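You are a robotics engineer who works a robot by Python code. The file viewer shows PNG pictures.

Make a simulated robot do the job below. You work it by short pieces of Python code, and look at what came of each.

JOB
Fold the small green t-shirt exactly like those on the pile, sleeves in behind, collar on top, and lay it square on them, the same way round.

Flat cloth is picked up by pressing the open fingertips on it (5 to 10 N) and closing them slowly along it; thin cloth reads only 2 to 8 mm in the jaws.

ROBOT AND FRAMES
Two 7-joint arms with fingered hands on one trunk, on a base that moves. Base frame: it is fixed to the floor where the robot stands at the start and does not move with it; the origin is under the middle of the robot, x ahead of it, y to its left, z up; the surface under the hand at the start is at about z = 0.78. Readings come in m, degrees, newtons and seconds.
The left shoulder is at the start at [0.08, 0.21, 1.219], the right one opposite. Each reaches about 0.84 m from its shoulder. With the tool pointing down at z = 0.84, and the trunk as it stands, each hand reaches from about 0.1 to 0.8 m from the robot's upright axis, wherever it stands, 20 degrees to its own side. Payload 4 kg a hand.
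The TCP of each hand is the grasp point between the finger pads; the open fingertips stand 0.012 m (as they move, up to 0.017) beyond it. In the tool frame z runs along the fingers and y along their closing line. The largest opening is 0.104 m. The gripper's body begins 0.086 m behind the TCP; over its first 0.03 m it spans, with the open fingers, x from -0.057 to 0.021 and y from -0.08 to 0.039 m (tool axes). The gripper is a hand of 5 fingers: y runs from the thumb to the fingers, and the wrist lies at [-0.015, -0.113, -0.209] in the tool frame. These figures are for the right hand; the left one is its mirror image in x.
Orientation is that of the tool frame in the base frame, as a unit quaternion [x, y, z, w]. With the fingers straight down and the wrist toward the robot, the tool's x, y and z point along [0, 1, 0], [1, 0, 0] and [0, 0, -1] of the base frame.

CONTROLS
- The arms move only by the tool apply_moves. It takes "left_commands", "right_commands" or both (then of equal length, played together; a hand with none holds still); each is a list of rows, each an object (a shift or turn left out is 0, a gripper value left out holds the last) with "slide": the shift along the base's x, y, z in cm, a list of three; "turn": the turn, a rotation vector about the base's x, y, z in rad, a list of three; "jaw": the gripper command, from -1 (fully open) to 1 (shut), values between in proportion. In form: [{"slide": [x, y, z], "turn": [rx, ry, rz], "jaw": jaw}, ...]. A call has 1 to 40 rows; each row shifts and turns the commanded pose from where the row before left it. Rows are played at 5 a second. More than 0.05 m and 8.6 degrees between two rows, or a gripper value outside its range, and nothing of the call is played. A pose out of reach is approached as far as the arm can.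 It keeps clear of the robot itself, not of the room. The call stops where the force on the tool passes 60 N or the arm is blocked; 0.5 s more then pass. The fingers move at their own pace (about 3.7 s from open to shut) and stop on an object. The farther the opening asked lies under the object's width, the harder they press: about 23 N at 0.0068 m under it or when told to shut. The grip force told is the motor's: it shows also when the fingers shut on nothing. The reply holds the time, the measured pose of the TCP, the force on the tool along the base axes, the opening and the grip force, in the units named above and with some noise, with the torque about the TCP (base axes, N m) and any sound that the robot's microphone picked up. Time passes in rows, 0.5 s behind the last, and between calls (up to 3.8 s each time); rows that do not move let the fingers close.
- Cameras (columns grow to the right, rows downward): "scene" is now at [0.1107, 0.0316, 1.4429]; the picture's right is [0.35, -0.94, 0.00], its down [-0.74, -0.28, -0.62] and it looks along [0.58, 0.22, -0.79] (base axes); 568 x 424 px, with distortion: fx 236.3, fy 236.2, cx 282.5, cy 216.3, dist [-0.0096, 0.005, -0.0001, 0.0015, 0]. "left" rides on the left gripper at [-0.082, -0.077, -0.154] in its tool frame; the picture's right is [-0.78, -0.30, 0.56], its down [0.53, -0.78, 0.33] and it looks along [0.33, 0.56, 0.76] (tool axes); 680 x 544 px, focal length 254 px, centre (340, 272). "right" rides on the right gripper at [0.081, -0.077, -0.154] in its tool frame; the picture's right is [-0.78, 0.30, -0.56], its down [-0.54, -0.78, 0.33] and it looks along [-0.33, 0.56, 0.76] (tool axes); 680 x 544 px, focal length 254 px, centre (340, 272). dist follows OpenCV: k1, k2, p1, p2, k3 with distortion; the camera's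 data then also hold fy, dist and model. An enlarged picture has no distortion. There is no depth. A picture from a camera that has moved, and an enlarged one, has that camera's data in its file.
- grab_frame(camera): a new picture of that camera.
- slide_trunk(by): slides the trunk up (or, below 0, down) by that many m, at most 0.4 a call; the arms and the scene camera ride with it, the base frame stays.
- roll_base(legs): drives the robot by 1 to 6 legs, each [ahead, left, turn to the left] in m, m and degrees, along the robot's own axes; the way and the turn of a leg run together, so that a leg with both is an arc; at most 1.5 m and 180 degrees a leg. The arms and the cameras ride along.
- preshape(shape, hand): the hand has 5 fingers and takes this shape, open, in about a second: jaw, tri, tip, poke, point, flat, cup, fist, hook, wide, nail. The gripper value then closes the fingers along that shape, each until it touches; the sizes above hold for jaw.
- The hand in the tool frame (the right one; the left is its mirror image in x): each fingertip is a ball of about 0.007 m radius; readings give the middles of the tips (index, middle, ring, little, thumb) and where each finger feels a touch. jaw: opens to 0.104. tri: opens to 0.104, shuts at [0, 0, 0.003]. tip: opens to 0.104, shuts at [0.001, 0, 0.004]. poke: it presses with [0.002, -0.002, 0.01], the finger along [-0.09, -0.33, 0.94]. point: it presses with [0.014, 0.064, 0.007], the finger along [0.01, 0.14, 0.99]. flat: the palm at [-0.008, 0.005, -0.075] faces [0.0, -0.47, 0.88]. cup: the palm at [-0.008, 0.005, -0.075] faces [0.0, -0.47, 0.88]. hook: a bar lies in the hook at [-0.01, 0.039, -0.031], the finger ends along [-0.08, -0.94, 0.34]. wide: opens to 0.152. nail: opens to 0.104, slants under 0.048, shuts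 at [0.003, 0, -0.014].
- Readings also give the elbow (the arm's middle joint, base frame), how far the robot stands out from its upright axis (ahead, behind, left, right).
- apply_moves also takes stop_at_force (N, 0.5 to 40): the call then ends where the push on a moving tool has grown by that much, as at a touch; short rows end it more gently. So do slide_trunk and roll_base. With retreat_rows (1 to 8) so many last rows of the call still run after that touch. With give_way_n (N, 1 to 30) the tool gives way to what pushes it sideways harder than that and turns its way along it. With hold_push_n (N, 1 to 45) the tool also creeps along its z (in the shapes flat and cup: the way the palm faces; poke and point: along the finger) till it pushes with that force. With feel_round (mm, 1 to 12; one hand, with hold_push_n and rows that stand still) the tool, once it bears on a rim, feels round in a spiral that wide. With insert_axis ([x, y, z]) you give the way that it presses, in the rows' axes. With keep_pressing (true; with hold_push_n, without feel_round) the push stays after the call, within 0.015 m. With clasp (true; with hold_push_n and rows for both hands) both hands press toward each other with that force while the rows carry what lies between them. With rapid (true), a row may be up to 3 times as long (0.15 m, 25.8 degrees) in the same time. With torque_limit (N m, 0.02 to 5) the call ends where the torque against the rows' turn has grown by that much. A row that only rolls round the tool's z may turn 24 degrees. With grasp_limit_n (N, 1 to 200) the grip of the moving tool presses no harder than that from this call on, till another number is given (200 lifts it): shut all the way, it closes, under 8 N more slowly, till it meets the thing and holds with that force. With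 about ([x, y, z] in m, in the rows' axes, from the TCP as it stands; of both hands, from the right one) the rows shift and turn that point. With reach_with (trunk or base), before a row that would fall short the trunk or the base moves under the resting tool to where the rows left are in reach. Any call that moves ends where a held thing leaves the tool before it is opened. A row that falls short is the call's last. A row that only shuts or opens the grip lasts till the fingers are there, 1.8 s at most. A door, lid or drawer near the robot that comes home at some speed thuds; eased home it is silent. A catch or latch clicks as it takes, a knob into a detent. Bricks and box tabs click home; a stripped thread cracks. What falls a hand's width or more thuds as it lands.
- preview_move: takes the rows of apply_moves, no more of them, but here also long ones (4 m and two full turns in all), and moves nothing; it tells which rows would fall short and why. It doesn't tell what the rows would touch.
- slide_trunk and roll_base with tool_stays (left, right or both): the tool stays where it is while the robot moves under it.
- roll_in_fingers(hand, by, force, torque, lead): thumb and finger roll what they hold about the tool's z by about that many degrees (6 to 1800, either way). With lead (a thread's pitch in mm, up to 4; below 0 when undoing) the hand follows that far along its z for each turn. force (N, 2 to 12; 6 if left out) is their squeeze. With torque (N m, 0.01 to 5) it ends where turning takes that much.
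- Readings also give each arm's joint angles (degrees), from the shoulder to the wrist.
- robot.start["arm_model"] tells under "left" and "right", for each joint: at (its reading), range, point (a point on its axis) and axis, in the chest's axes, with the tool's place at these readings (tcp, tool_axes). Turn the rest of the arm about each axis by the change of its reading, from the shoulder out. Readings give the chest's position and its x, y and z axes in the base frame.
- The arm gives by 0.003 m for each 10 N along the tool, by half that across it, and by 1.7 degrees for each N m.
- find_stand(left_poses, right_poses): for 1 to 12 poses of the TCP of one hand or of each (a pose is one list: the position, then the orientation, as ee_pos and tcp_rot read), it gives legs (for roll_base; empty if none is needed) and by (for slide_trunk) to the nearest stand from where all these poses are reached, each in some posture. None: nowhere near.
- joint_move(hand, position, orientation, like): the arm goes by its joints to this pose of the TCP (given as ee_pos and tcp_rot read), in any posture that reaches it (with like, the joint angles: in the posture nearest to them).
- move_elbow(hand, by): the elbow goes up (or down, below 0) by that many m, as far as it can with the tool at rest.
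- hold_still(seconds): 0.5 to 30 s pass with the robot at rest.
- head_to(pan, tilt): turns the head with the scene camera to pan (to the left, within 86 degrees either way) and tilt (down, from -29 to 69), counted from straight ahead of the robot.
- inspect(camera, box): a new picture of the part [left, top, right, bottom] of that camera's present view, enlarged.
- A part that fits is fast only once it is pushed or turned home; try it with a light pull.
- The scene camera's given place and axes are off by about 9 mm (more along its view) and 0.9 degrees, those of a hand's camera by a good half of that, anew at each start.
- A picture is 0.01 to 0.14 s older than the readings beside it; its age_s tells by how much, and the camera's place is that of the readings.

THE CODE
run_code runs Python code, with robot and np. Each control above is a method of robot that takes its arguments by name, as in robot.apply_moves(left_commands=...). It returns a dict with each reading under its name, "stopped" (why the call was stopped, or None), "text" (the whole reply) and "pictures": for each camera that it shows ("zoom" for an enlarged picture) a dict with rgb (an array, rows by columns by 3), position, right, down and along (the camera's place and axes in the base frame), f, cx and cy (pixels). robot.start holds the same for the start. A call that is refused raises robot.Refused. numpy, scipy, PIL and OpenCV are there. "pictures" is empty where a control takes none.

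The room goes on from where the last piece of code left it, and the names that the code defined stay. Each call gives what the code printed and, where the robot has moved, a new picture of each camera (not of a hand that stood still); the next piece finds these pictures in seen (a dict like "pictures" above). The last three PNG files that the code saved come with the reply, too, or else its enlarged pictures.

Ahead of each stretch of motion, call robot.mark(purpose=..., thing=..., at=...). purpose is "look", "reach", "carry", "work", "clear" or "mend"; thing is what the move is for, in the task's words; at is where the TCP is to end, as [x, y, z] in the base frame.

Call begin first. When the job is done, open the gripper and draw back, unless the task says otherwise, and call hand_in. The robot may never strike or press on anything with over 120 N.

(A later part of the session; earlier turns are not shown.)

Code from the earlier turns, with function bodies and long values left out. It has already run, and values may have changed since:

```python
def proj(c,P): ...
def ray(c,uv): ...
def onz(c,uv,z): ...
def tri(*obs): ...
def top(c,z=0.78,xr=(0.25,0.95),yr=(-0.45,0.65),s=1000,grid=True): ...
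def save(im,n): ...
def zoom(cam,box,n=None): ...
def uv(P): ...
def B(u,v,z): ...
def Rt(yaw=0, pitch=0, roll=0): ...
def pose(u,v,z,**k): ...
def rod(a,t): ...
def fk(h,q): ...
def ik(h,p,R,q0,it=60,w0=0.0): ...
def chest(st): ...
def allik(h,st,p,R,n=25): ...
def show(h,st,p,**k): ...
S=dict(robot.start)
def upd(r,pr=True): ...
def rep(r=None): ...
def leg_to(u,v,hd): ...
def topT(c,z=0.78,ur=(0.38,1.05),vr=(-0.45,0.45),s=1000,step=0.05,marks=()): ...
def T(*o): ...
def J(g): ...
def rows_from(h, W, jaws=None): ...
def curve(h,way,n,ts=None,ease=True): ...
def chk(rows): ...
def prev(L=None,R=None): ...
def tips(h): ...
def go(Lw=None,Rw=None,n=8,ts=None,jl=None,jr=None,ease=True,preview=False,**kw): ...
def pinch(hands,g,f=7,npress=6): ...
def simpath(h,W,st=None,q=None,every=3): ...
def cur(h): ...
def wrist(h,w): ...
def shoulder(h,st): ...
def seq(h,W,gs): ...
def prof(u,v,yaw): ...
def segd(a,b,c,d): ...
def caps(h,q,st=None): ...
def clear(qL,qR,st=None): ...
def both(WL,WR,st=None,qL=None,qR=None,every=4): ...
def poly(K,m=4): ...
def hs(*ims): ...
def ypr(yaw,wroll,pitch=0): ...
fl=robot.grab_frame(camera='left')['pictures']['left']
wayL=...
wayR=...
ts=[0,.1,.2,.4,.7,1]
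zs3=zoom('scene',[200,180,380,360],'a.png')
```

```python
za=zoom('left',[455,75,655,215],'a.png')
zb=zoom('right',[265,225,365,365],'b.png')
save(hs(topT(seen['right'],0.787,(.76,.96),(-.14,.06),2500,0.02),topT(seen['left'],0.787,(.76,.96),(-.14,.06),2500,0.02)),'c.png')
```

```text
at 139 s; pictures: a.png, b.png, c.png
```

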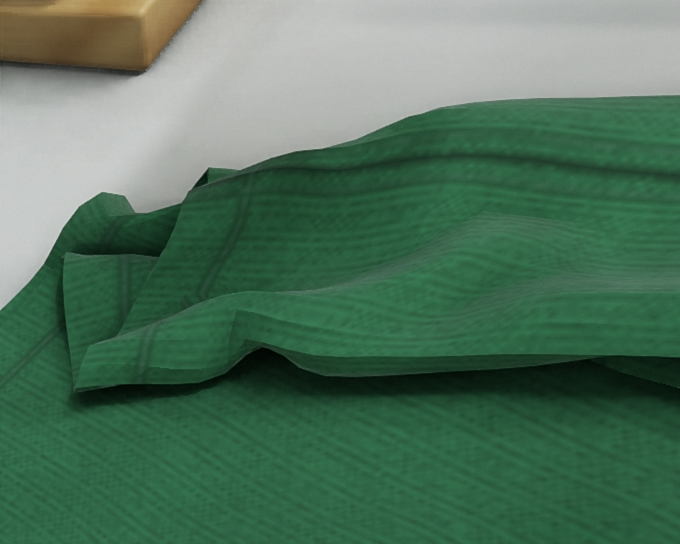

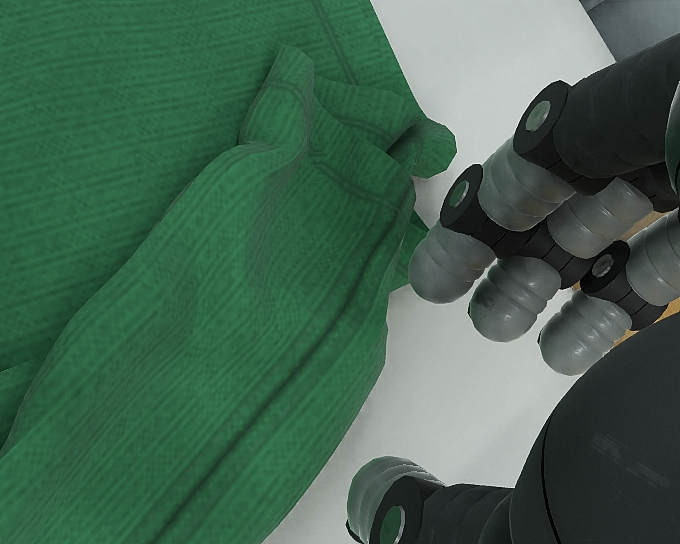

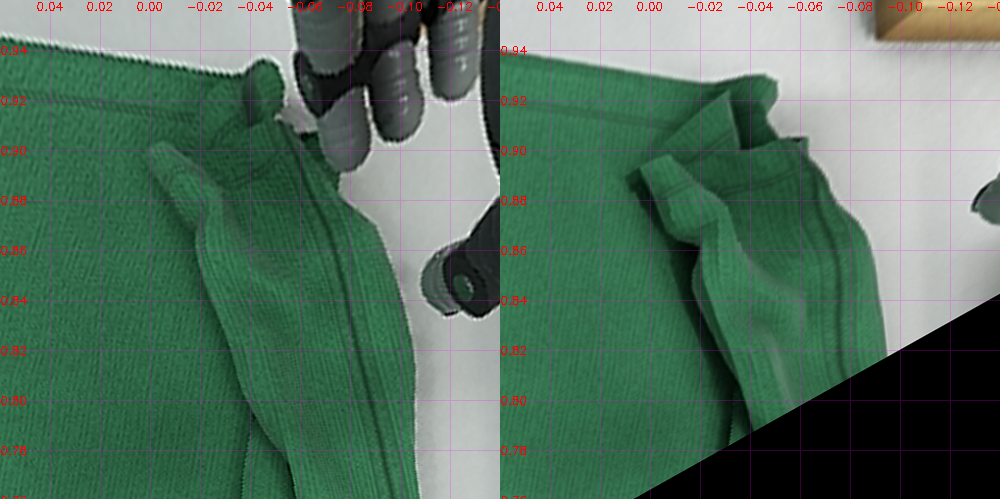

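```python
wayL=[[.905,.142,.825,-20,0,0],[.915,.135,.799,-20,0,0]]
wayR=[[.862,-.084,.84,80,0,0],[.866,-.083,.801,88,0,0]]
ts=[0,.7,1]
qL,qR=both(curve('left',wayL,15,ts),curve('right',wayR,15,ts),every=5)
go(wayL,wayR,n=15,ts=ts,preview=True)
print('--- later: left at sleeve, fold')
KL=[wayL[-1],[.89,.23,.795,-20,0,0],[.87,.22,.86,-22,0,0],[.68,.02,.87,-35,0,0],[.59,-.115,.795,-40,0,0],[.59,0,.9,-35,0,0],[.59,.08,.81,-30,0,0]]
KR=[wayR[-1],[.872,-.08,.81,88,0,0],[.872,-.08,.81,88,0,0],[.872,-.08,.81,88,0,0],[.872,-.08,.81,88,0,0],[.872,0,.86,88,0,0],[.872,.06,.81,88,0,0]]
both(poly(KL),poly(KR),qL=qL,qR=qR)
```

```text
4 L [  0.89   0.16   0.84 -20.12   0.07   0.  ] [  9.  50. -51.  57.  41. -57.  -7.] [0.5  0.3  1.02] 0.000 
   R [ 0.85 -0.08  0.86 55.33  0.1  -0.11] [-14.  27.  35.  90.  16. -91. -56.] [ 0.52 -0.15  0.94] 0.000 (np.float64(0.153), 'cam', 'fing', 'wall', np.float64(0.103))
9 L [  0.91   0.14   0.82 -20.     0.     0.  ] [  3.  53. -50.  48.  42. -51.  -8.] [0.52 0.28 1.03] 0.000 
   R [ 0.86 -0.08  0.84 80.75  0.    0.  ] [ -4.  36.  31.  71.  20. -99. -82.] [ 0.57 -0.15  0.97] 0.000 (np.float64(0.132), 'cam', 'fing', 'wall', np.float64(0.121))
14 L [  0.91   0.14   0.8  -20.     0.     0.  ] [ -0.  53. -49.  40.  44. -46. -10.] [0.52 0.27 1.03] 0.000 
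   R [ 0.87 -0.08  0.8  88.    0.    0.  ] [ -2.  37.  29.  61.  20. -96. -91.] [ 0.58 -0.16  0.97] 0.000 (np.float64(0.126), 'cam', 'fing', 'wall', np.float64(0.135))
L (np.float64(0.69), np.float64(0.1))
R (np.float64(0.93), np.float64(6.5))
every row is in reach
--- later: left at sleeve, fold
3 L [  0.89   0.23   0.8  -20.     0.     0.  ] [ 13.  50. -48.  45.  49. -50. -23.] [0.49 0.31 1.02] 0.000 
   R [ 0.87 -0.08  0.81 88.    0.    0.  ] [ -1.  38.  29.  61.  20. -97. -91.] [ 0.59 -0.15  0.97] 0.000 (np.float64(0.216), 'cam', 'fing', 'wall', np.float64(0.092))
7 L [  0.87   0.22   0.86 -22.     0.     0.  ] [ 18.  50. -49.  61.  46. -61. -17.] [0.48 0.32 1.02] 0.000 
   R [ 0.87 -0.08  0.81 88.    0.    0.  ] [ -1.  38.  29.  61.  20. -97. -91.] [ 0.59 -0.15  0.97] 0.000 (np.float64(0.224), 'fing', 'fing', 'wall', np.float64(0.075))
11 L [  0.68   0.02   0.87 -35.     0.     0.  ] [ 20.  25. -67. 105.  23. -76.   3.] [0.39 0.27 0.94] 0.000 
   R [ 0.87 -0.08  0.81 88.    0.    0.  ] [ -1.  38.  29.  61.  20. -97. -91.] [ 0.59 -0.15  0.97] 0.000 (np.float64(0.058), 'cam', 'elbow', 'wall', np.float64(0.129))
15 L [  0.59  -0.12   0.8  -40.     0.     0.  ] [  0.  16. -75.  97.   2. -66.  22.] [0.37 0.23 0.93] 0.000 
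   R [ 0.87 -0.08  0.81 88.    0.    0.  ] [ -1.  38.  29.  61.  20. -97. -91.] [ 0.59 -0.15  0.97] 0.000 (np.float64(-0.007), 'palm', 'elbow', 'wall', np.float64(0.179))
19 L [  0.59   0.     0.9  -35.     0.     0.  ] [ 26.   9. -75. 123.   9. -88.   3.] [0.32 0.23 0.92] 0.000 
   R [ 0.87  0.    0.86 88.    0.    0.  ] [-10.  43.  27.  63.  19. -97. -79.] [ 0.59 -0.12  0.99] 0.000 (np.float64(0.022), 'fing', 'elbow', 'wall', np.float64(0.172))
23 L [  0.59   0.08   0.81 -30.     0.     0.  ] [ 34. -23. -46. 117.   8. -72. -42.] [0.21 0.09 0.95] 0.000 
   R [ 0.87  0.06  0.81 88.    0.    0.  ] [-15.  44.  26.  51.  18. -83. -78.] [ 0.59 -0.11  0.99] 0.000 (np.float64(0.091), 'cam', 'elbow', 'wall', np.float64(0.231))
at 139 s; pictures: scene
```

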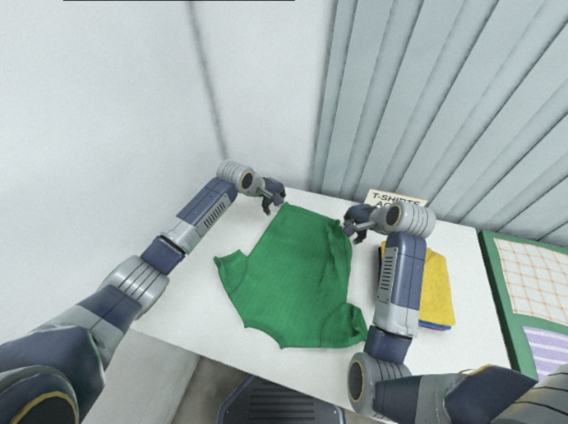

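```python
stn=(0.2894,-0.0382,16.7,1.22)
o=allik('right',stn,(.864,-.084,.855),Rt(88,0,0),n=60)
o=sorted([x for x in o if x[0][5]<0],key=lambda x:x[1][1])
for x in o[::3]: print(x[0].round(0),x[1].round(2))
q0=np.array(S['right_joint angles'])
cand=min(o,key=lambda x:abs(x[1][1]+0.33)); print('cand',cand[0].round(1),cand[1])
cp,cR=chest(stn)
for s in np.linspace(0,1,6):
    q=q0+(cand[0]-q0)*s; t=fk('right',q); print(uv(cR@t[0]+cp).round(3),uv(cR@t[2][3]+cp).round(2))
both(poly(KL),poly(KR),qL=qL,qR=cand[0])
```

```text
[ 38.  44. -44.  67.  63. -86. -67.] [ 0.6  -0.3   0.99]
[   8.   37.   10.   67.   32. -101.  -80.] [ 0.59 -0.19  0.97]
[   2.   39.   21.   67.   25. -103.  -84.] [ 0.59 -0.17  0.97]
[  -1.   39.   27.   67.   21. -104.  -86.] [ 0.59 -0.16  0.98]
[ -11.   44.   46.   67.    7. -106.  -94.] [ 0.59 -0.11  1.  ]
[ -12.   45.   49.   67.    4. -106.  -96.] [ 0.6  -0.11  1.  ]
[ -14.   47.   53.   67.    1. -106.  -97.] [ 0.6  -0.1   1.01]
[ -16.   49.   59.   67.   -5. -106. -101.] [ 0.6  -0.08  1.02]
[ -18.   51.   63.   67.   -8. -105. -103.] [ 0.6  -0.08  1.03]
[ -19.   55.   70.   67.  -15. -105. -107.] [ 0.61 -0.06  1.04]
[ -16.   87.  120.   67.  -68.  -83. -131.] [ 0.67 -0.04  1.21]
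[ -22.   65.   88.   67.  -34. -100. -117.] [ 0.63 -0.03  1.09]
[ -19.   82.  113.   67.  -61.  -88. -129.] [ 0.66 -0.03  1.19]
[ -19.   81.  112.   67.  -59.  -88. -128.] [ 0.66 -0.03  1.18]
[ -22.   68.   92.   67.  -38.  -99. -119.] [ 0.63 -0.03  1.11]
[ -19.   80.  110.   67.  -57.  -90. -128.] [ 0.65 -0.03  1.18]
[ -20.   78.  107.   67.  -54.  -91. -126.] [ 0.65 -0.03  1.16]
[ -21.   74.  100.   67.  -47.  -95. -124.] [ 0.64 -0.03  1.14]
cand [ 38.1  43.5 -43.9  67.4  63.2 -86.  -66.8] [ 0.6026 -0.303   0.9926]
[ 0.828 -0.089  0.867] [ 0.47 -0.16  0.93]
[ 0.845 -0.034  0.886] [ 0.51 -0.16  0.94]
[ 0.858 -0.005  0.9  ] [ 0.54 -0.18  0.95]
[ 0.866 -0.003  0.901] [ 0.57 -0.21  0.96]
[ 0.869 -0.029  0.885] [ 0.59 -0.25  0.97]
[ 0.864 -0.084  0.855] [ 0.6  -0.3   0.99]
3 L [  0.89   0.23   0.8  -20.     0.     0.  ] [ 13.  50. -48.  45.  49. -50. -23.] [0.49 0.31 1.02] 0.000 
   R [ 0.87 -0.08  0.81 88.    0.    0.  ] [ 37.  42. -44.  61.  63. -81. -72.] [ 0.6  -0.29  0.99] 0.000 (np.float64(0.216), 'cam', 'fing', 'wall', np.float64(0.092))
7 L [  0.87   0.22   0.86 -22.     0.     0.  ] [ 18.  50. -49.  61.  46. -61. -17.] [0.48 0.32 1.02] 0.000 
   R [ 0.87 -0.08  0.81 88.    0.    0.  ] [ 37.  42. -44.  61.  63. -81. -72.] [ 0.6  -0.29  0.99] 0.000 (np.float64(0.224), 'fing', 'fing', 'wall', np.float64(0.075))
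11 L [  0.68   0.02   0.87 -35.     0.     0.  ] [ 20.  25. -67. 105.  23. -76.   3.] [0.39 0.27 0.94] 0.000 
   R [ 0.87 -0.08  0.81 88.    0.    0.  ] [ 37.  42. -44.  61.  63. -81. -72.] [ 0.6  -0.29  0.99] 0.000 (np.float64(0.14), 'fing', 'fing', 'wall', np.float64(0.129))
15 L [  0.59  -0.12   0.8  -40.     0.     0.  ] [  0.  16. -75.  97.   2. -66.  22.] [0.37 0.23 0.93] 0.000 
   R [ 0.87 -0.08  0.81 88.    0.    0.  ] [ 37.  42. -44.  61.  63. -81. -72.] [ 0.6  -0.29  0.99] 0.000 (np.float64(0.107), 'fing', 'elbow', 'wall', np.float64(0.179))
19 L [  0.59   0.     0.9  -35.     0.     0.  ] [ 26.   9. -75. 123.   9. -88.   3.] [0.32 0.23 0.92] 0.000 
   R [ 0.87  0.    0.86 88.    0.    0.  ] [ 27.  47. -44.  63.  63. -79. -59.] [ 0.63 -0.27  1.  ] 0.000 (np.float64(0.141), 'fing', 'cam', 'wall', np.float64(0.172))
23 L [  0.59   0.08   0.81 -30.     0.     0.  ] [ 34. -23. -46. 117.   8. -72. -42.] [0.21 0.09 0.95] 0.000 
   R [ 0.87  0.06  0.81 88.    0.    0.  ] [ 16.  48. -45.  51.  63. -69. -61.] [ 0.64 -0.23  1.01] 0.000 (np.float64(0.161), 'fing', 'cam', 'wall', np.float64(0.231))
at 139 s; pictures: none, as the robot has not moved
```

```python
robot.mark(purpose='mend',thing='green t-shirt, take the right hem edge and spread the hem',at=B(.866,-.083,.794).tolist())
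r=upd(robot.joint_move(hand='right',position=B(.864,-.084,.855).tolist(),orientation=Rt(88,0,0).as_quat().tolist(),like=cand[0].tolist()))
r=go([[.905,.142,.822,-20,0,0],[.915,.135,.7995,-20,0,0]],[[.865,-.084,.83,88,0,0],[.866,-.083,.812,88,0,0]],n=8,jr=J(.03))
fr=robot.grab_frame(camera='right')['pictures']['right']
zb=zoom('right',[230,220,430,400],'b.png')
save(topT(fr,0.787,(.78,.96),(-.16,.02),3000,0.02,tips('right')),'c.png')
```

```text
left uvz [0.8698 0.1692 0.85  ] ypr -20.3 0.2 0.0 F [0.8 1.8 4.8] gap 0.0339 grip 0.1 elbow [0.481 0.308 1.01 ] q [13.4, 47.9, -51.3, 63.4, 39.8, -59.6, -6.9]
right uvz [ 0.8642 -0.084   0.8547] ypr 88.0 0.1 -0.1 F [ 0.6  2.6 -0.6] gap 0.0328 grip 0.1 elbow [ 0.599 -0.3    0.989] q [38.7, 42.3, -42.6, 69.0, 62.1, -87.0, -67.0]
t 141.5 base [ 0.2894 -0.0382] hd 16.7 chest z 1.2203 out [0.68, 0.27, 0.35, 0.4]
left uvz [0.9147 0.1353 0.7995] ypr -19.8 -0.0 0.0 F [-1.   0.6  3.2] gap 0.0339 grip 0.1 elbow [0.52  0.267 1.028] q [0.0, 52.7, -48.8, 41.2, 42.6, -46.7, -9.3]
right uvz [ 0.8659 -0.0832  0.8117] ypr 88.0 0.1 -0.1 F [-1.   2.5 -1.2] gap 0.0304 grip 0.1 elbow [ 0.591 -0.293  0.981] q [37.6, 39.9, -42.8, 63.5, 61.0, -82.2, -72.1]
t 144.0 base [ 0.2894 -0.0382] hd 16.7 chest z 1.2203 out [0.72, 0.27, 0.3, 0.4]
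at 144 s; pictures: scene, right, left, b.png, c.png
```

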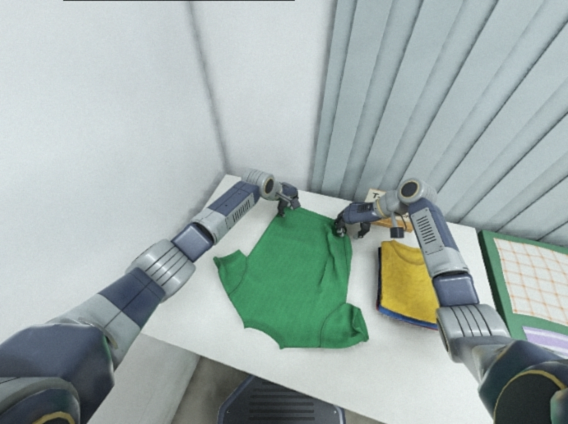

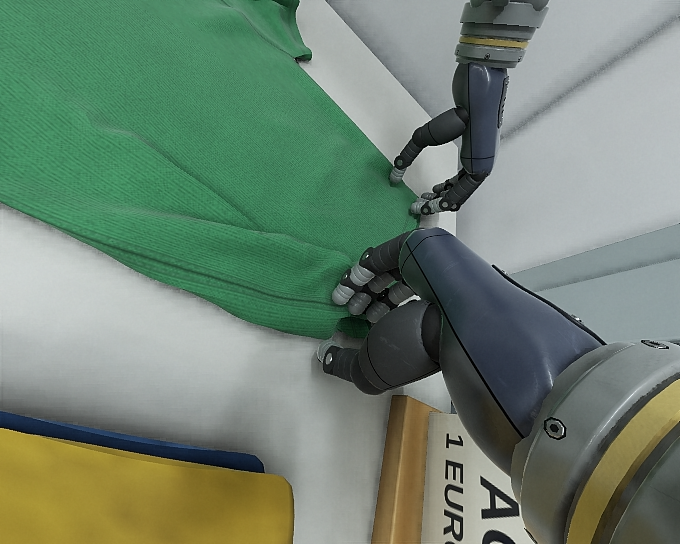

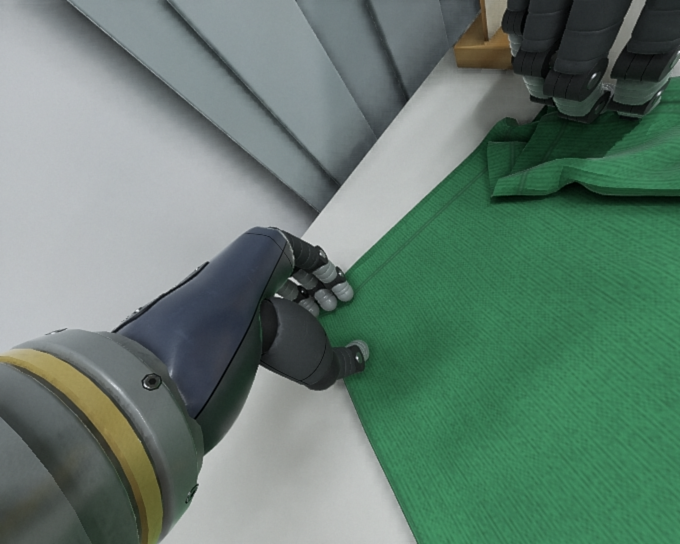

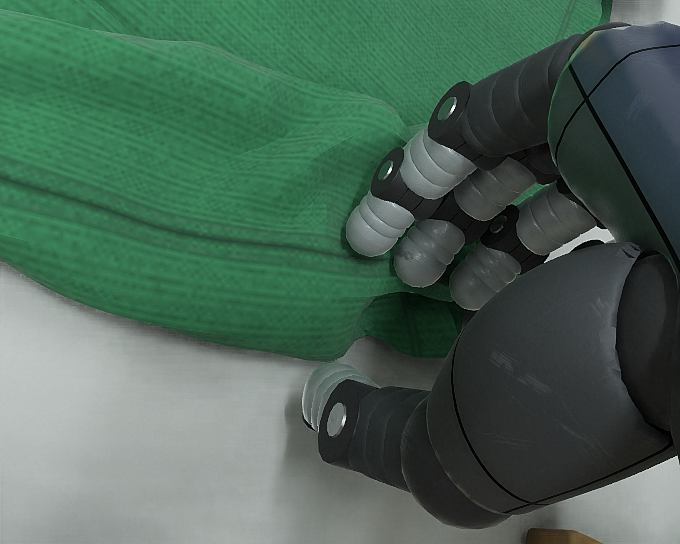

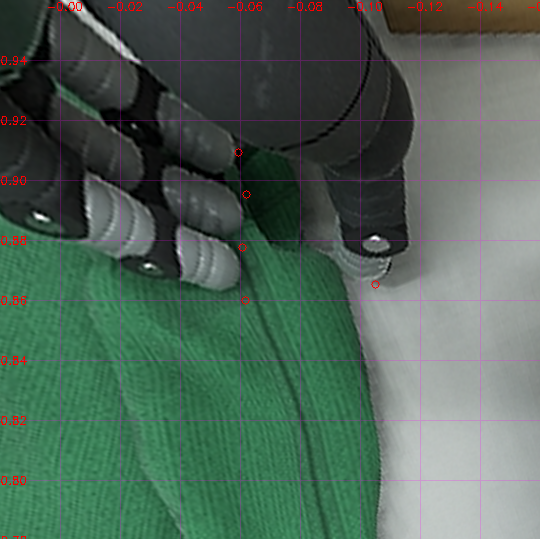

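```python
wayL=[[.915,.135,.7925,-20,0,0],[.914,.139,.7925,-20,0,0],[.893,.222,.7925,-20,0,0]]
wayR=[[.866,-.081,.7952,88,0,0],[.866,-.081,.795,88,0,0],[.869,-.085,.7948,88,0,0]]
r=go(wayL,wayR,n=20,ts=[0,.22,.32,1],ease=False)
zs3=zoom('scene',[200,180,380,360],'a.png')
save(topT(zs3,0.785,(.44,.98),(-.2,.36),1300),'b.png')
zb=zoom('right',[180,180,430,400],'c.png')
```

```text
left uvz [0.8925 0.2231 0.7934] ypr -19.8 0.2 -0.2 F [-0.2 -1.   2.9] gap 0.0281 grip 0.4 elbow [0.488 0.306 1.015] q [12.3, 49.6, -48.8, 45.8, 48.1, -49.2, -21.6]
right uvz [ 0.8691 -0.0846  0.795 ] ypr 88.0 0.0 0.5 F [-0.1  2.4  0.3] gap 0.0304 grip 0.1 elbow [ 0.593 -0.289  0.981] q [36.5, 40.1, -42.4, 59.6, 61.3, -80.5, -74.5]
t 148.4 base [ 0.2894 -0.0382] hd 16.7 chest z 1.2197 out [0.72, 0.27, 0.34, 0.39]
at 149 s; pictures: scene, right, left, a.png, b.png, c.png
```

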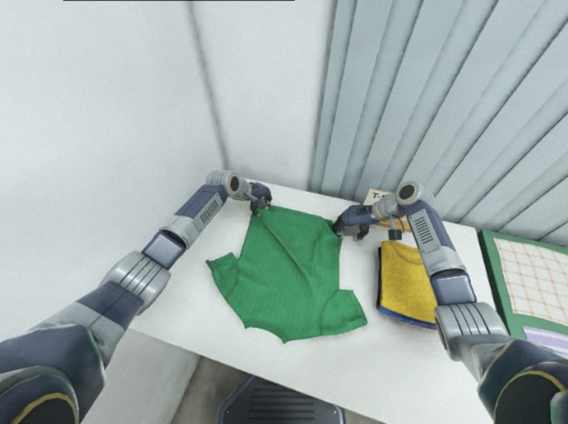

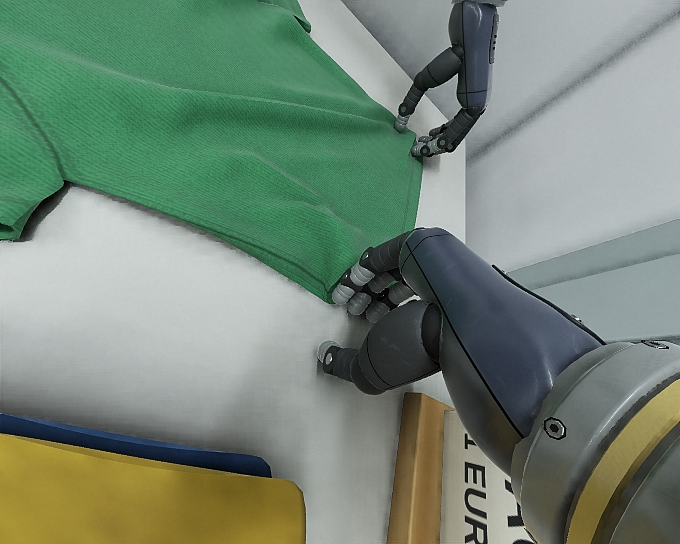

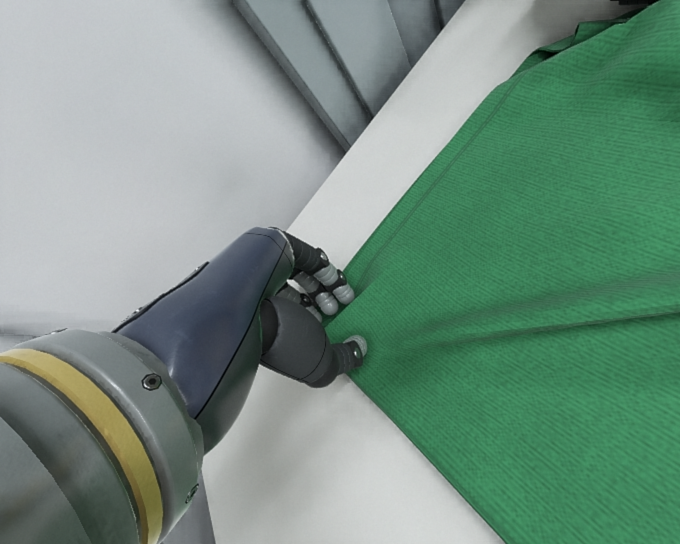

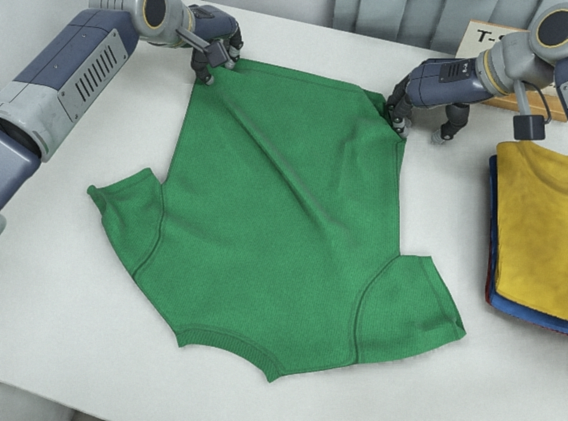

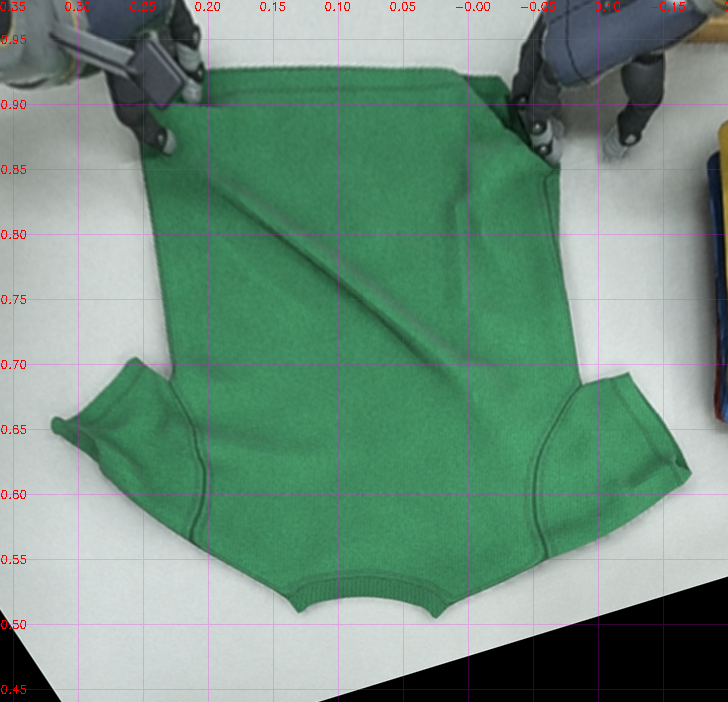

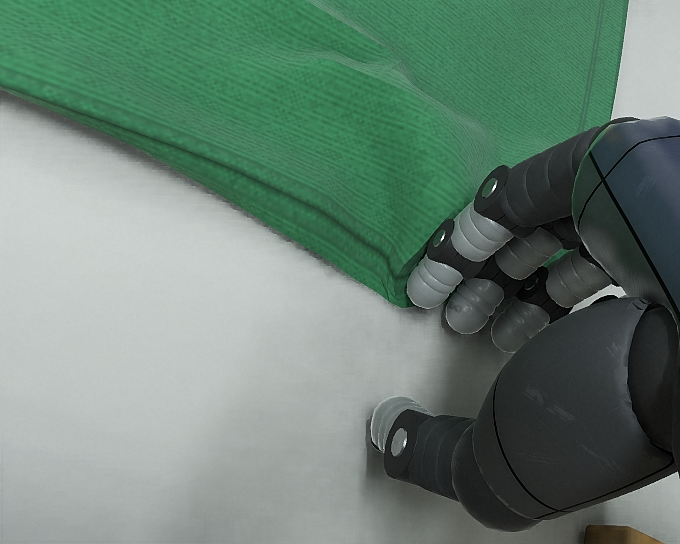

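```python
za=zoom('left',[480,0,680,130],'a.png')
zb=zoom('scene',[310,205,360,255],'b.png')
zc=zoom('right',[310,230,410,330],'c.png')
```

```text
at 149 s; pictures: a.png, b.png, c.png
```

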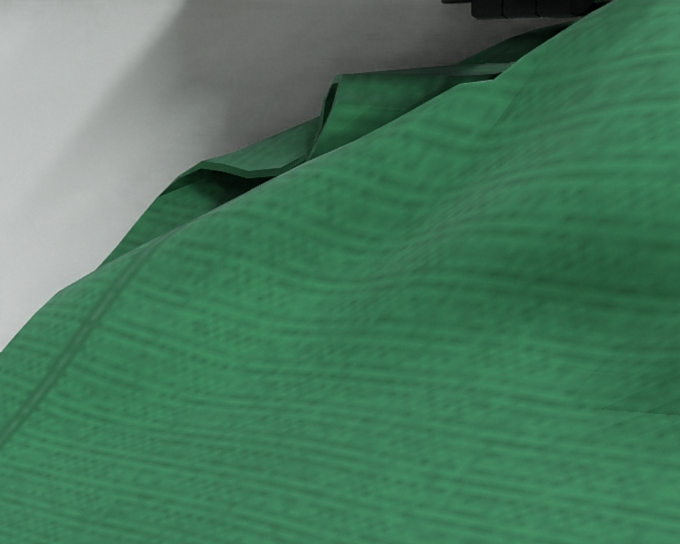

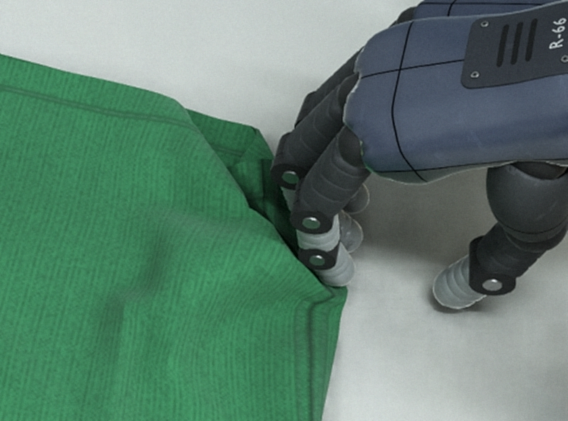

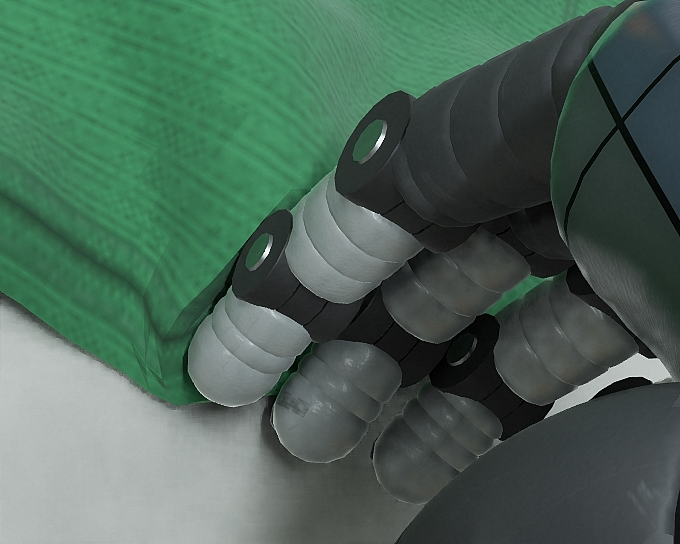

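```python
r=go(None,[[.869,-.086,.812,86,0,0],[.888,-.062,.826,76,0,0]],n=7,ts=[0,.4,1],jr=J(.042))
fr=robot.grab_frame(camera='right')['pictures']['right']
zb=zoom('right',[250,210,430,380],'b.png')
za=zoom('scene',[310,205,360,255],'a.png')
save(hs(topT(fr,0.787,(.82,.96),(-.12,.04),3200,0.02,tips('right')),topT(za,0.787,(.82,.96),(-.12,.04),3200,0.02,tips('right'))),'c.png')
```

```text
left uvz [0.8925 0.223  0.7934] ypr -19.8 0.1 -0.1 F [-0.4 -0.6  2.7] gap 0.0281 grip 0.3 elbow [0.488 0.306 1.016] q [12.2, 49.6, -48.8, 45.8, 48.0, -49.2, -21.5]
right uvz [ 0.8881 -0.0619  0.8263] ypr 76.0 -0.2 -0.0 F [-2.4  2.   1.7] gap 0.0417 grip 0.1 elbow [ 0.598 -0.283  0.982] q [34.1, 40.4, -40.9, 65.2, 56.2, -76.7, -58.1]
t 150.4 base [ 0.2894 -0.0382] hd 16.7 chest z 1.2197 out [0.72, 0.27, 0.34, 0.39]
at 150 s; pictures: scene, right, b.png, a.png, c.png
```

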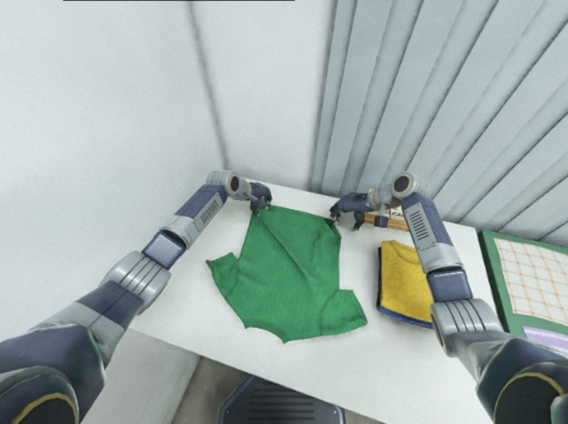

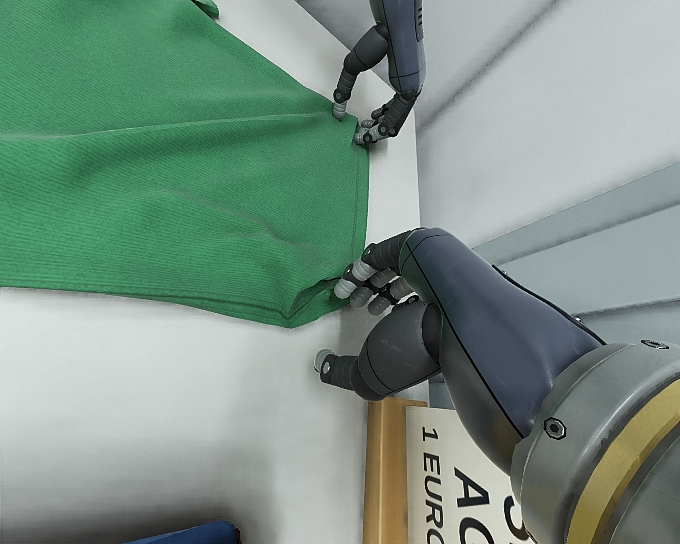

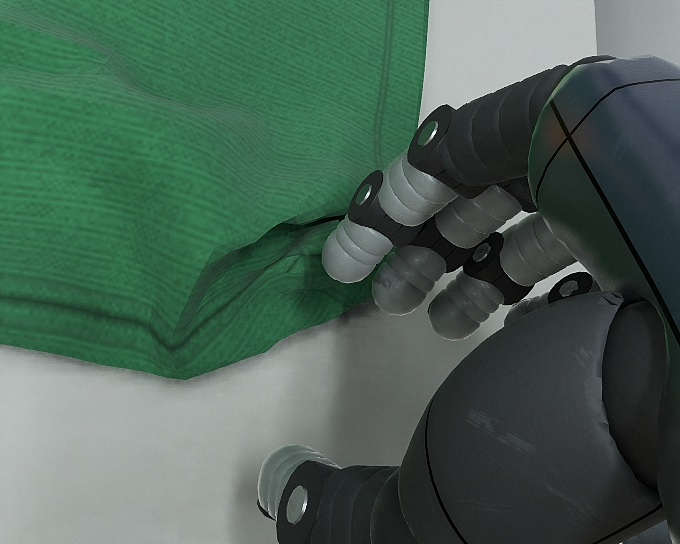

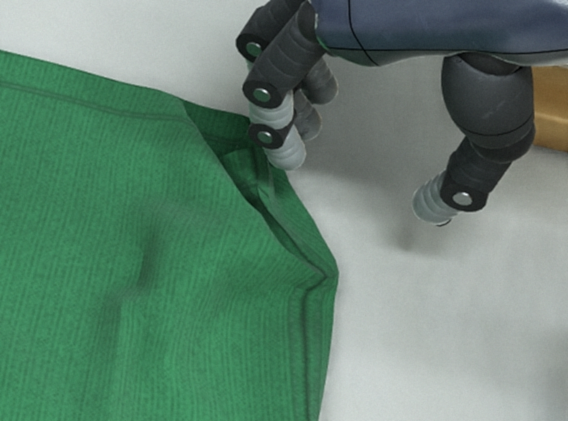

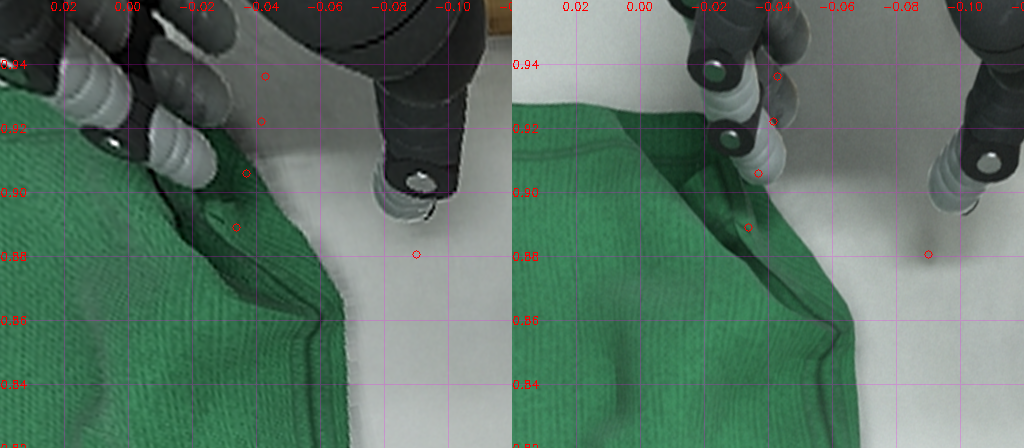

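```python
r=go(None,[[.891,-.054,.806,76,0,0],[.891,-.055,.7962,76,0,0],[.897,-.092,.7955,76,0,0]],n=14,ts=[0,.25,.42,1],ease=False)
fr=robot.grab_frame(camera='right')['pictures']['right']
zb=zoom('right',[230,200,430,380],'b.png')
za=zoom('scene',[305,200,365,260],'a.png')
save(hs(topT(fr,0.787,(.82,.96),(-.14,.02),3200,0.02,tips('right')),topT(za,0.787,(.82,.96),(-.14,.02),3200,0.02,tips('right'))),'c.png')
```

```text
left uvz [0.8926 0.2229 0.7934] ypr -19.8 0.2 0.0 F [-0.4 -0.5  2.9] gap 0.0281 grip 0.3 elbow [0.488 0.306 1.016] q [12.2, 49.6, -48.8, 45.7, 48.0, -49.2, -21.5]
right uvz [ 0.8965 -0.0919  0.7958] ypr 76.1 -0.1 0.1 F [-2.7  2.5 -0.9] gap 0.0417 grip 0.1 elbow [ 0.594 -0.29   0.981] q [36.6, 40.3, -41.1, 59.0, 58.4, -74.4, -65.7]
t 153.6 base [ 0.2894 -0.0382] hd 16.7 chest z 1.2199 out [0.72, 0.27, 0.34, 0.39]
at 154 s; pictures: scene, right, b.png, a.png, c.png
```

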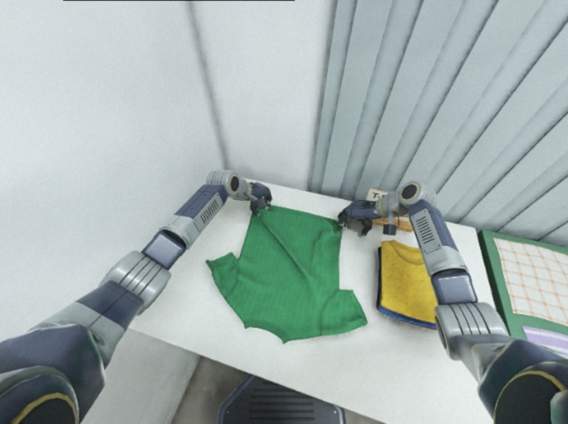

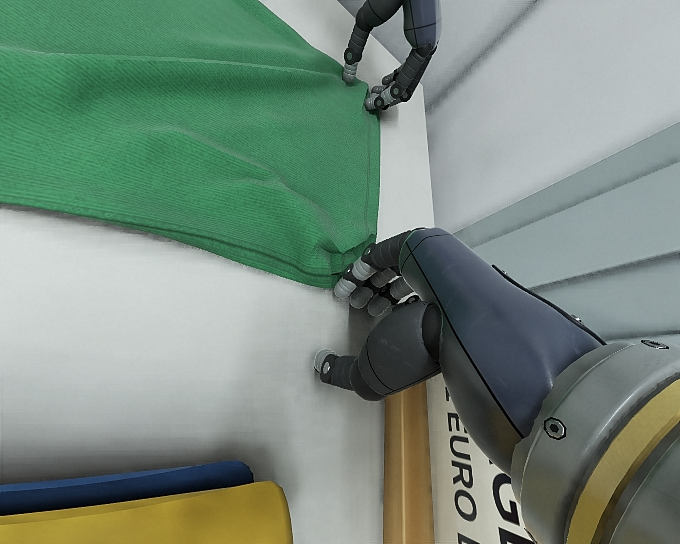

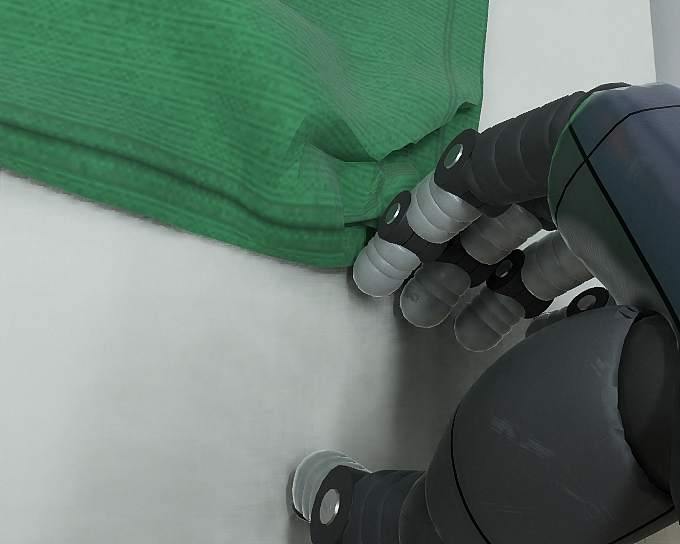

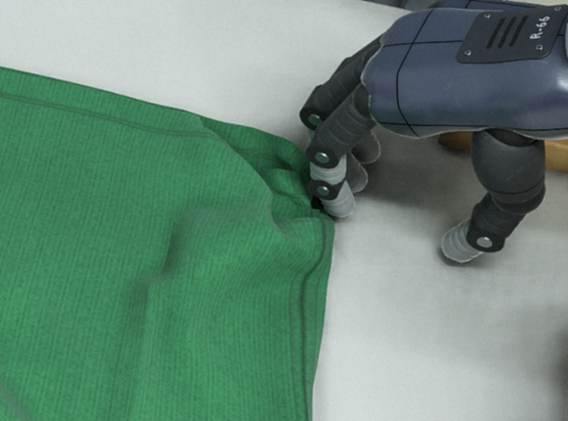

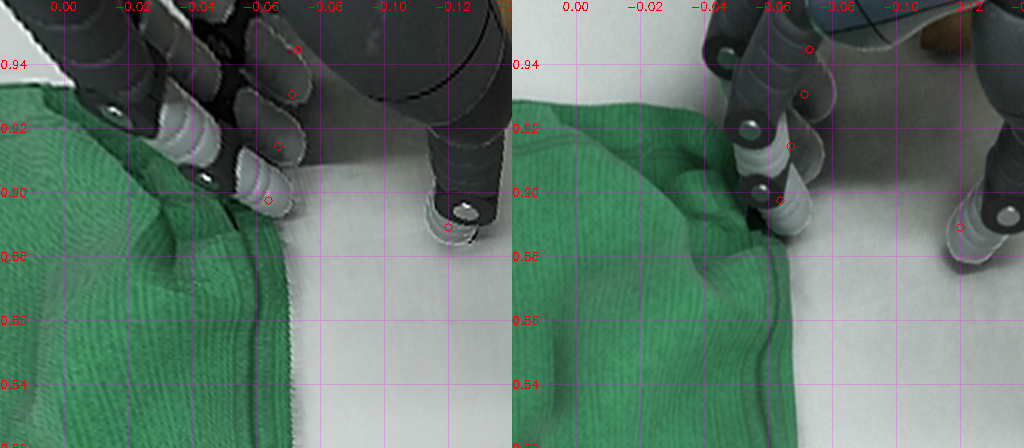

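```python
robot.mark(purpose='reach',thing='green t-shirt, right hem corner',at=B(.876,-.0545,.793).tolist())
r=go(None,[[.893,-.09,.812,78,0,0],[.877,-.058,.816,87,0,0],[.876,-.0545,.7985,88,0,0]],n=10,ts=[0,.25,.7,1],jr=J(.036))
r=pinch(('right',),0.036,f=6,npress=4)
zb=zoom('right',[250,230,410,370],'b.png')
za=zoom('scene',[305,200,365,260],'a.png')
```

```text
left uvz [0.8926 0.2229 0.7934] ypr -19.8 0.2 0.0 F [-0.1 -0.5  2.7] gap 0.0281 grip 0.6 elbow [0.488 0.306 1.016] q [12.2, 49.6, -48.9, 45.8, 48.0, -49.2, -21.5]
right uvz [ 0.8758 -0.0551  0.7981] ypr 88.2 -0.0 -0.2 F [-1.8  0.1  0. ] gap 0.0351 grip 0.0 elbow [ 0.604 -0.278  0.986] q [32.0, 41.5, -42.1, 57.9, 61.3, -77.9, -72.3]
t 156.0 base [ 0.2894 -0.0382] hd 16.7 chest z 1.2199 out [0.72, 0.27, 0.34, 0.39]
left uvz [0.8921 0.2231 0.7935] ypr -19.8 0.2 0.0 F [-0.3 -0.6  2.1] gap 0.0281 grip 0.5 elbow [0.488 0.306 1.016] q [12.2, 49.7, -48.8, 45.6, 48.1, -49.2, -21.5]
right uvz [ 0.8766 -0.0537  0.7929] ypr 88.1 0.3 -0.3 F [-1.   0.3  5.6] gap 0.0074 grip 22.8 elbow [ 0.604 -0.276  0.985] q [31.6, 41.4, -41.8, 56.7, 61.5, -77.0, -73.2]
t 159.9 base [ 0.2894 -0.0382] hd 16.7 chest z 1.2198 out [0.72, 0.27, 0.34, 0.38]
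at 160 s; pictures: scene, right, b.png, a.png
```

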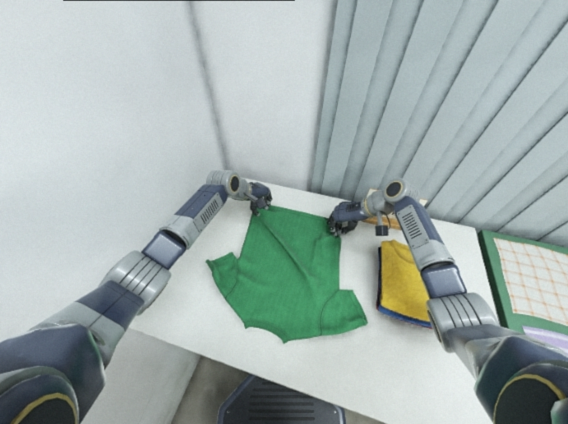

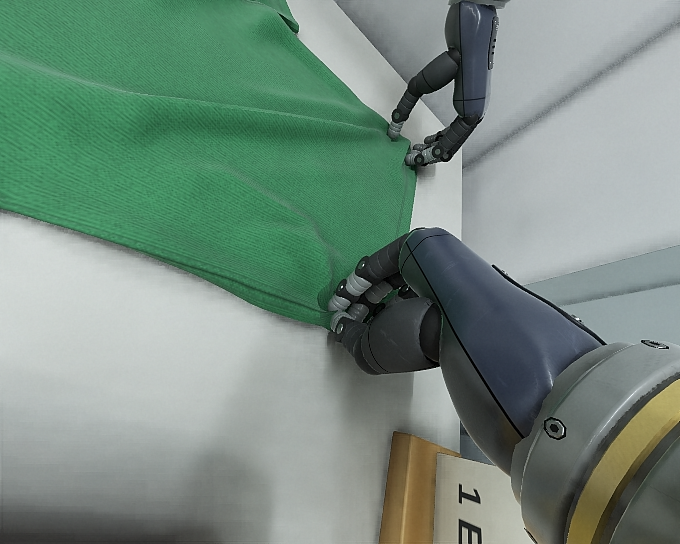

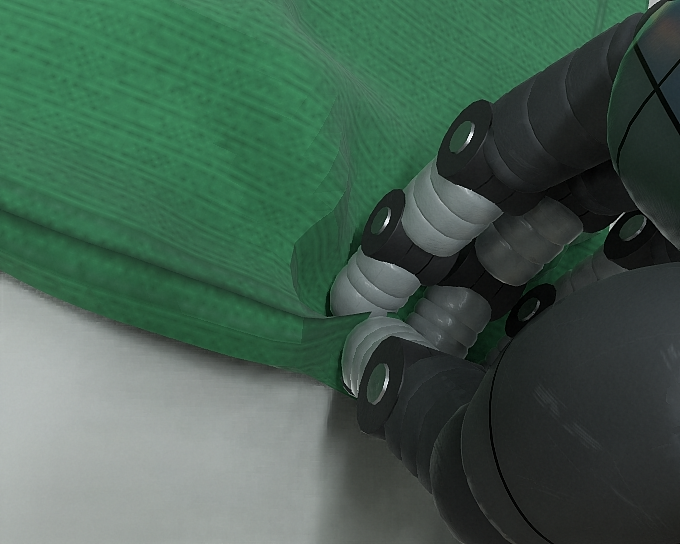

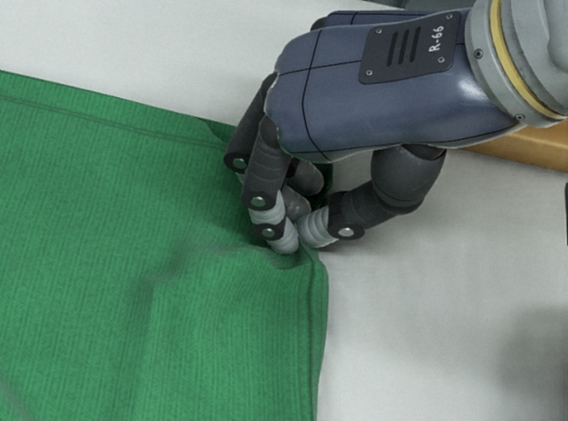

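```python
robot.mark(purpose='reach',thing='green t-shirt, right sleeve',at=B(.607,-.14,.793).tolist())
wayL=[[.885,.218,.83,-20,0,0],[.76,.08,.87,-24,0,0],[.625,-.115,.855,-25,0,0],[.607,-.14,.82,-25,0,0]]
ts=[0,.15,.48,.83,1]
W=curve('left',wayL,20,ts); both(W,np.tile(cur('right'),(20,1)),every=5)
go(wayL,None,n=20,ts=ts,preview=True)
r=go(wayL,None,n=20,ts=ts,jl=J(.037))
fl=robot.grab_frame(camera='left')['pictures']['left']
save(topT(fl,0.785,(.53,.72),(-.22,-.02),3000,0.02,tips('left')),'c.png')
zs3=zoom('scene',[200,180,380,360])
save(topT(zs3,0.785,(.44,.98),(-.2,.36),1300),'b.png')
```

```text
4 L [  0.88   0.21   0.84 -20.15   0.     0.  ] [ 15.  50. -50.  55.  45. -56. -16.] [0.48 0.31 1.02] 0.000 
   R [ 0.88 -0.05  0.79 88.07  0.32 -0.26] [ 31.  42. -42.  56.  62. -77. -73.] [ 0.61 -0.28  0.99] 0.000 (np.float64(0.192), 'fing', 'fing', 'wall', np.float64(0.085))
9 L [  0.75   0.07   0.87 -24.09   0.     0.  ] [ 17.  33. -60.  94.  25. -72.   8.] [0.42 0.29 0.96] 0.000 
   R [ 0.88 -0.05  0.79 88.07  0.32 -0.26] [ 31.  42. -42.  56.  62. -77. -73.] [ 0.61 -0.28  0.99] 0.000 (np.float64(0.105), 'fing', 'fing', 'wall', np.float64(0.112))
14 L [  0.63  -0.11   0.86 -25.     0.     0.  ] [-12.  29. -67.  99.   3. -81.  42.] [0.44 0.21 0.95] 0.000 
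   R [ 0.88 -0.05  0.79 88.07  0.32 -0.26] [ 31.  42. -42.  56.  62. -77. -73.] [ 0.61 -0.28  0.99] 0.000 (np.float64(0.037), 'cam', 'upper', 'wall', np.float64(0.192))
19 L [  0.61  -0.14   0.82 -25.     0.     0.  ] [-18.  27. -69.  93.  -2. -77.  48.] [0.43 0.2  0.95] 0.000 
   R [ 0.88 -0.05  0.79 88.07  0.32 -0.26] [ 31.  42. -42.  56.  62. -77. -73.] [ 0.61 -0.28  0.99] 0.000 (np.float64(0.04), 'cam', 'upper', 'wall', np.float64(0.207))
L (np.float64(5.45), np.float64(1.1))
every row is in reach
Traceback (most recent call last):
  File "code75", line 7, in <module>
    r=go(wayL,None,n=20,ts=ts,jl=J(.037))
  File "code13", line 9, in go
    return upd(robot.apply_moves(**k,**kw))
               ~~~~~~~~~~~~~~~~~^^^^^^^^^^
Refused: row 11 steps farther than a row can; nothing moved
at 160 s; pictures: scene
```

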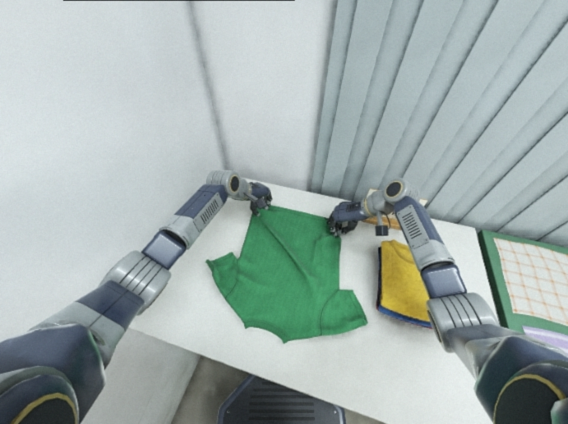

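```python
r=go(wayL,None,n=23,ts=ts,jl=J(.037))
fl=robot.grab_frame(camera='left')['pictures']['left']
save(topT(fl,0.785,(.53,.72),(-.22,-.02),3000,0.02,tips('left')),'c.png')
zs3=zoom('scene',[200,180,380,360])
save(topT(zs3,0.785,(.44,.98),(-.2,.36),1300),'b.png')
```

```text
left uvz [ 0.607  -0.1407  0.8192] ypr -25.1 -0.2 0.1 F [-1.5  0.8  3.2] gap 0.0347 grip 0.1 elbow [0.434 0.201 0.95 ] q [-18.5, 27.1, -68.6, 92.5, -1.9, -77.0, 48.5]
right uvz [ 0.8765 -0.0539  0.7931] ypr 88.1 0.4 -0.3 F [-2.8  1.   5.8] gap 0.0055 grip 22.7 elbow [ 0.604 -0.276  0.986] q [31.4, 41.5, -41.8, 56.4, 61.6, -76.9, -73.3]
t 165.1 base [ 0.2894 -0.0382] hd 16.7 chest z 1.2202 out [0.62, 0.27, 0.29, 0.38]
at 165 s; pictures: scene, left, c.png, b.png
```

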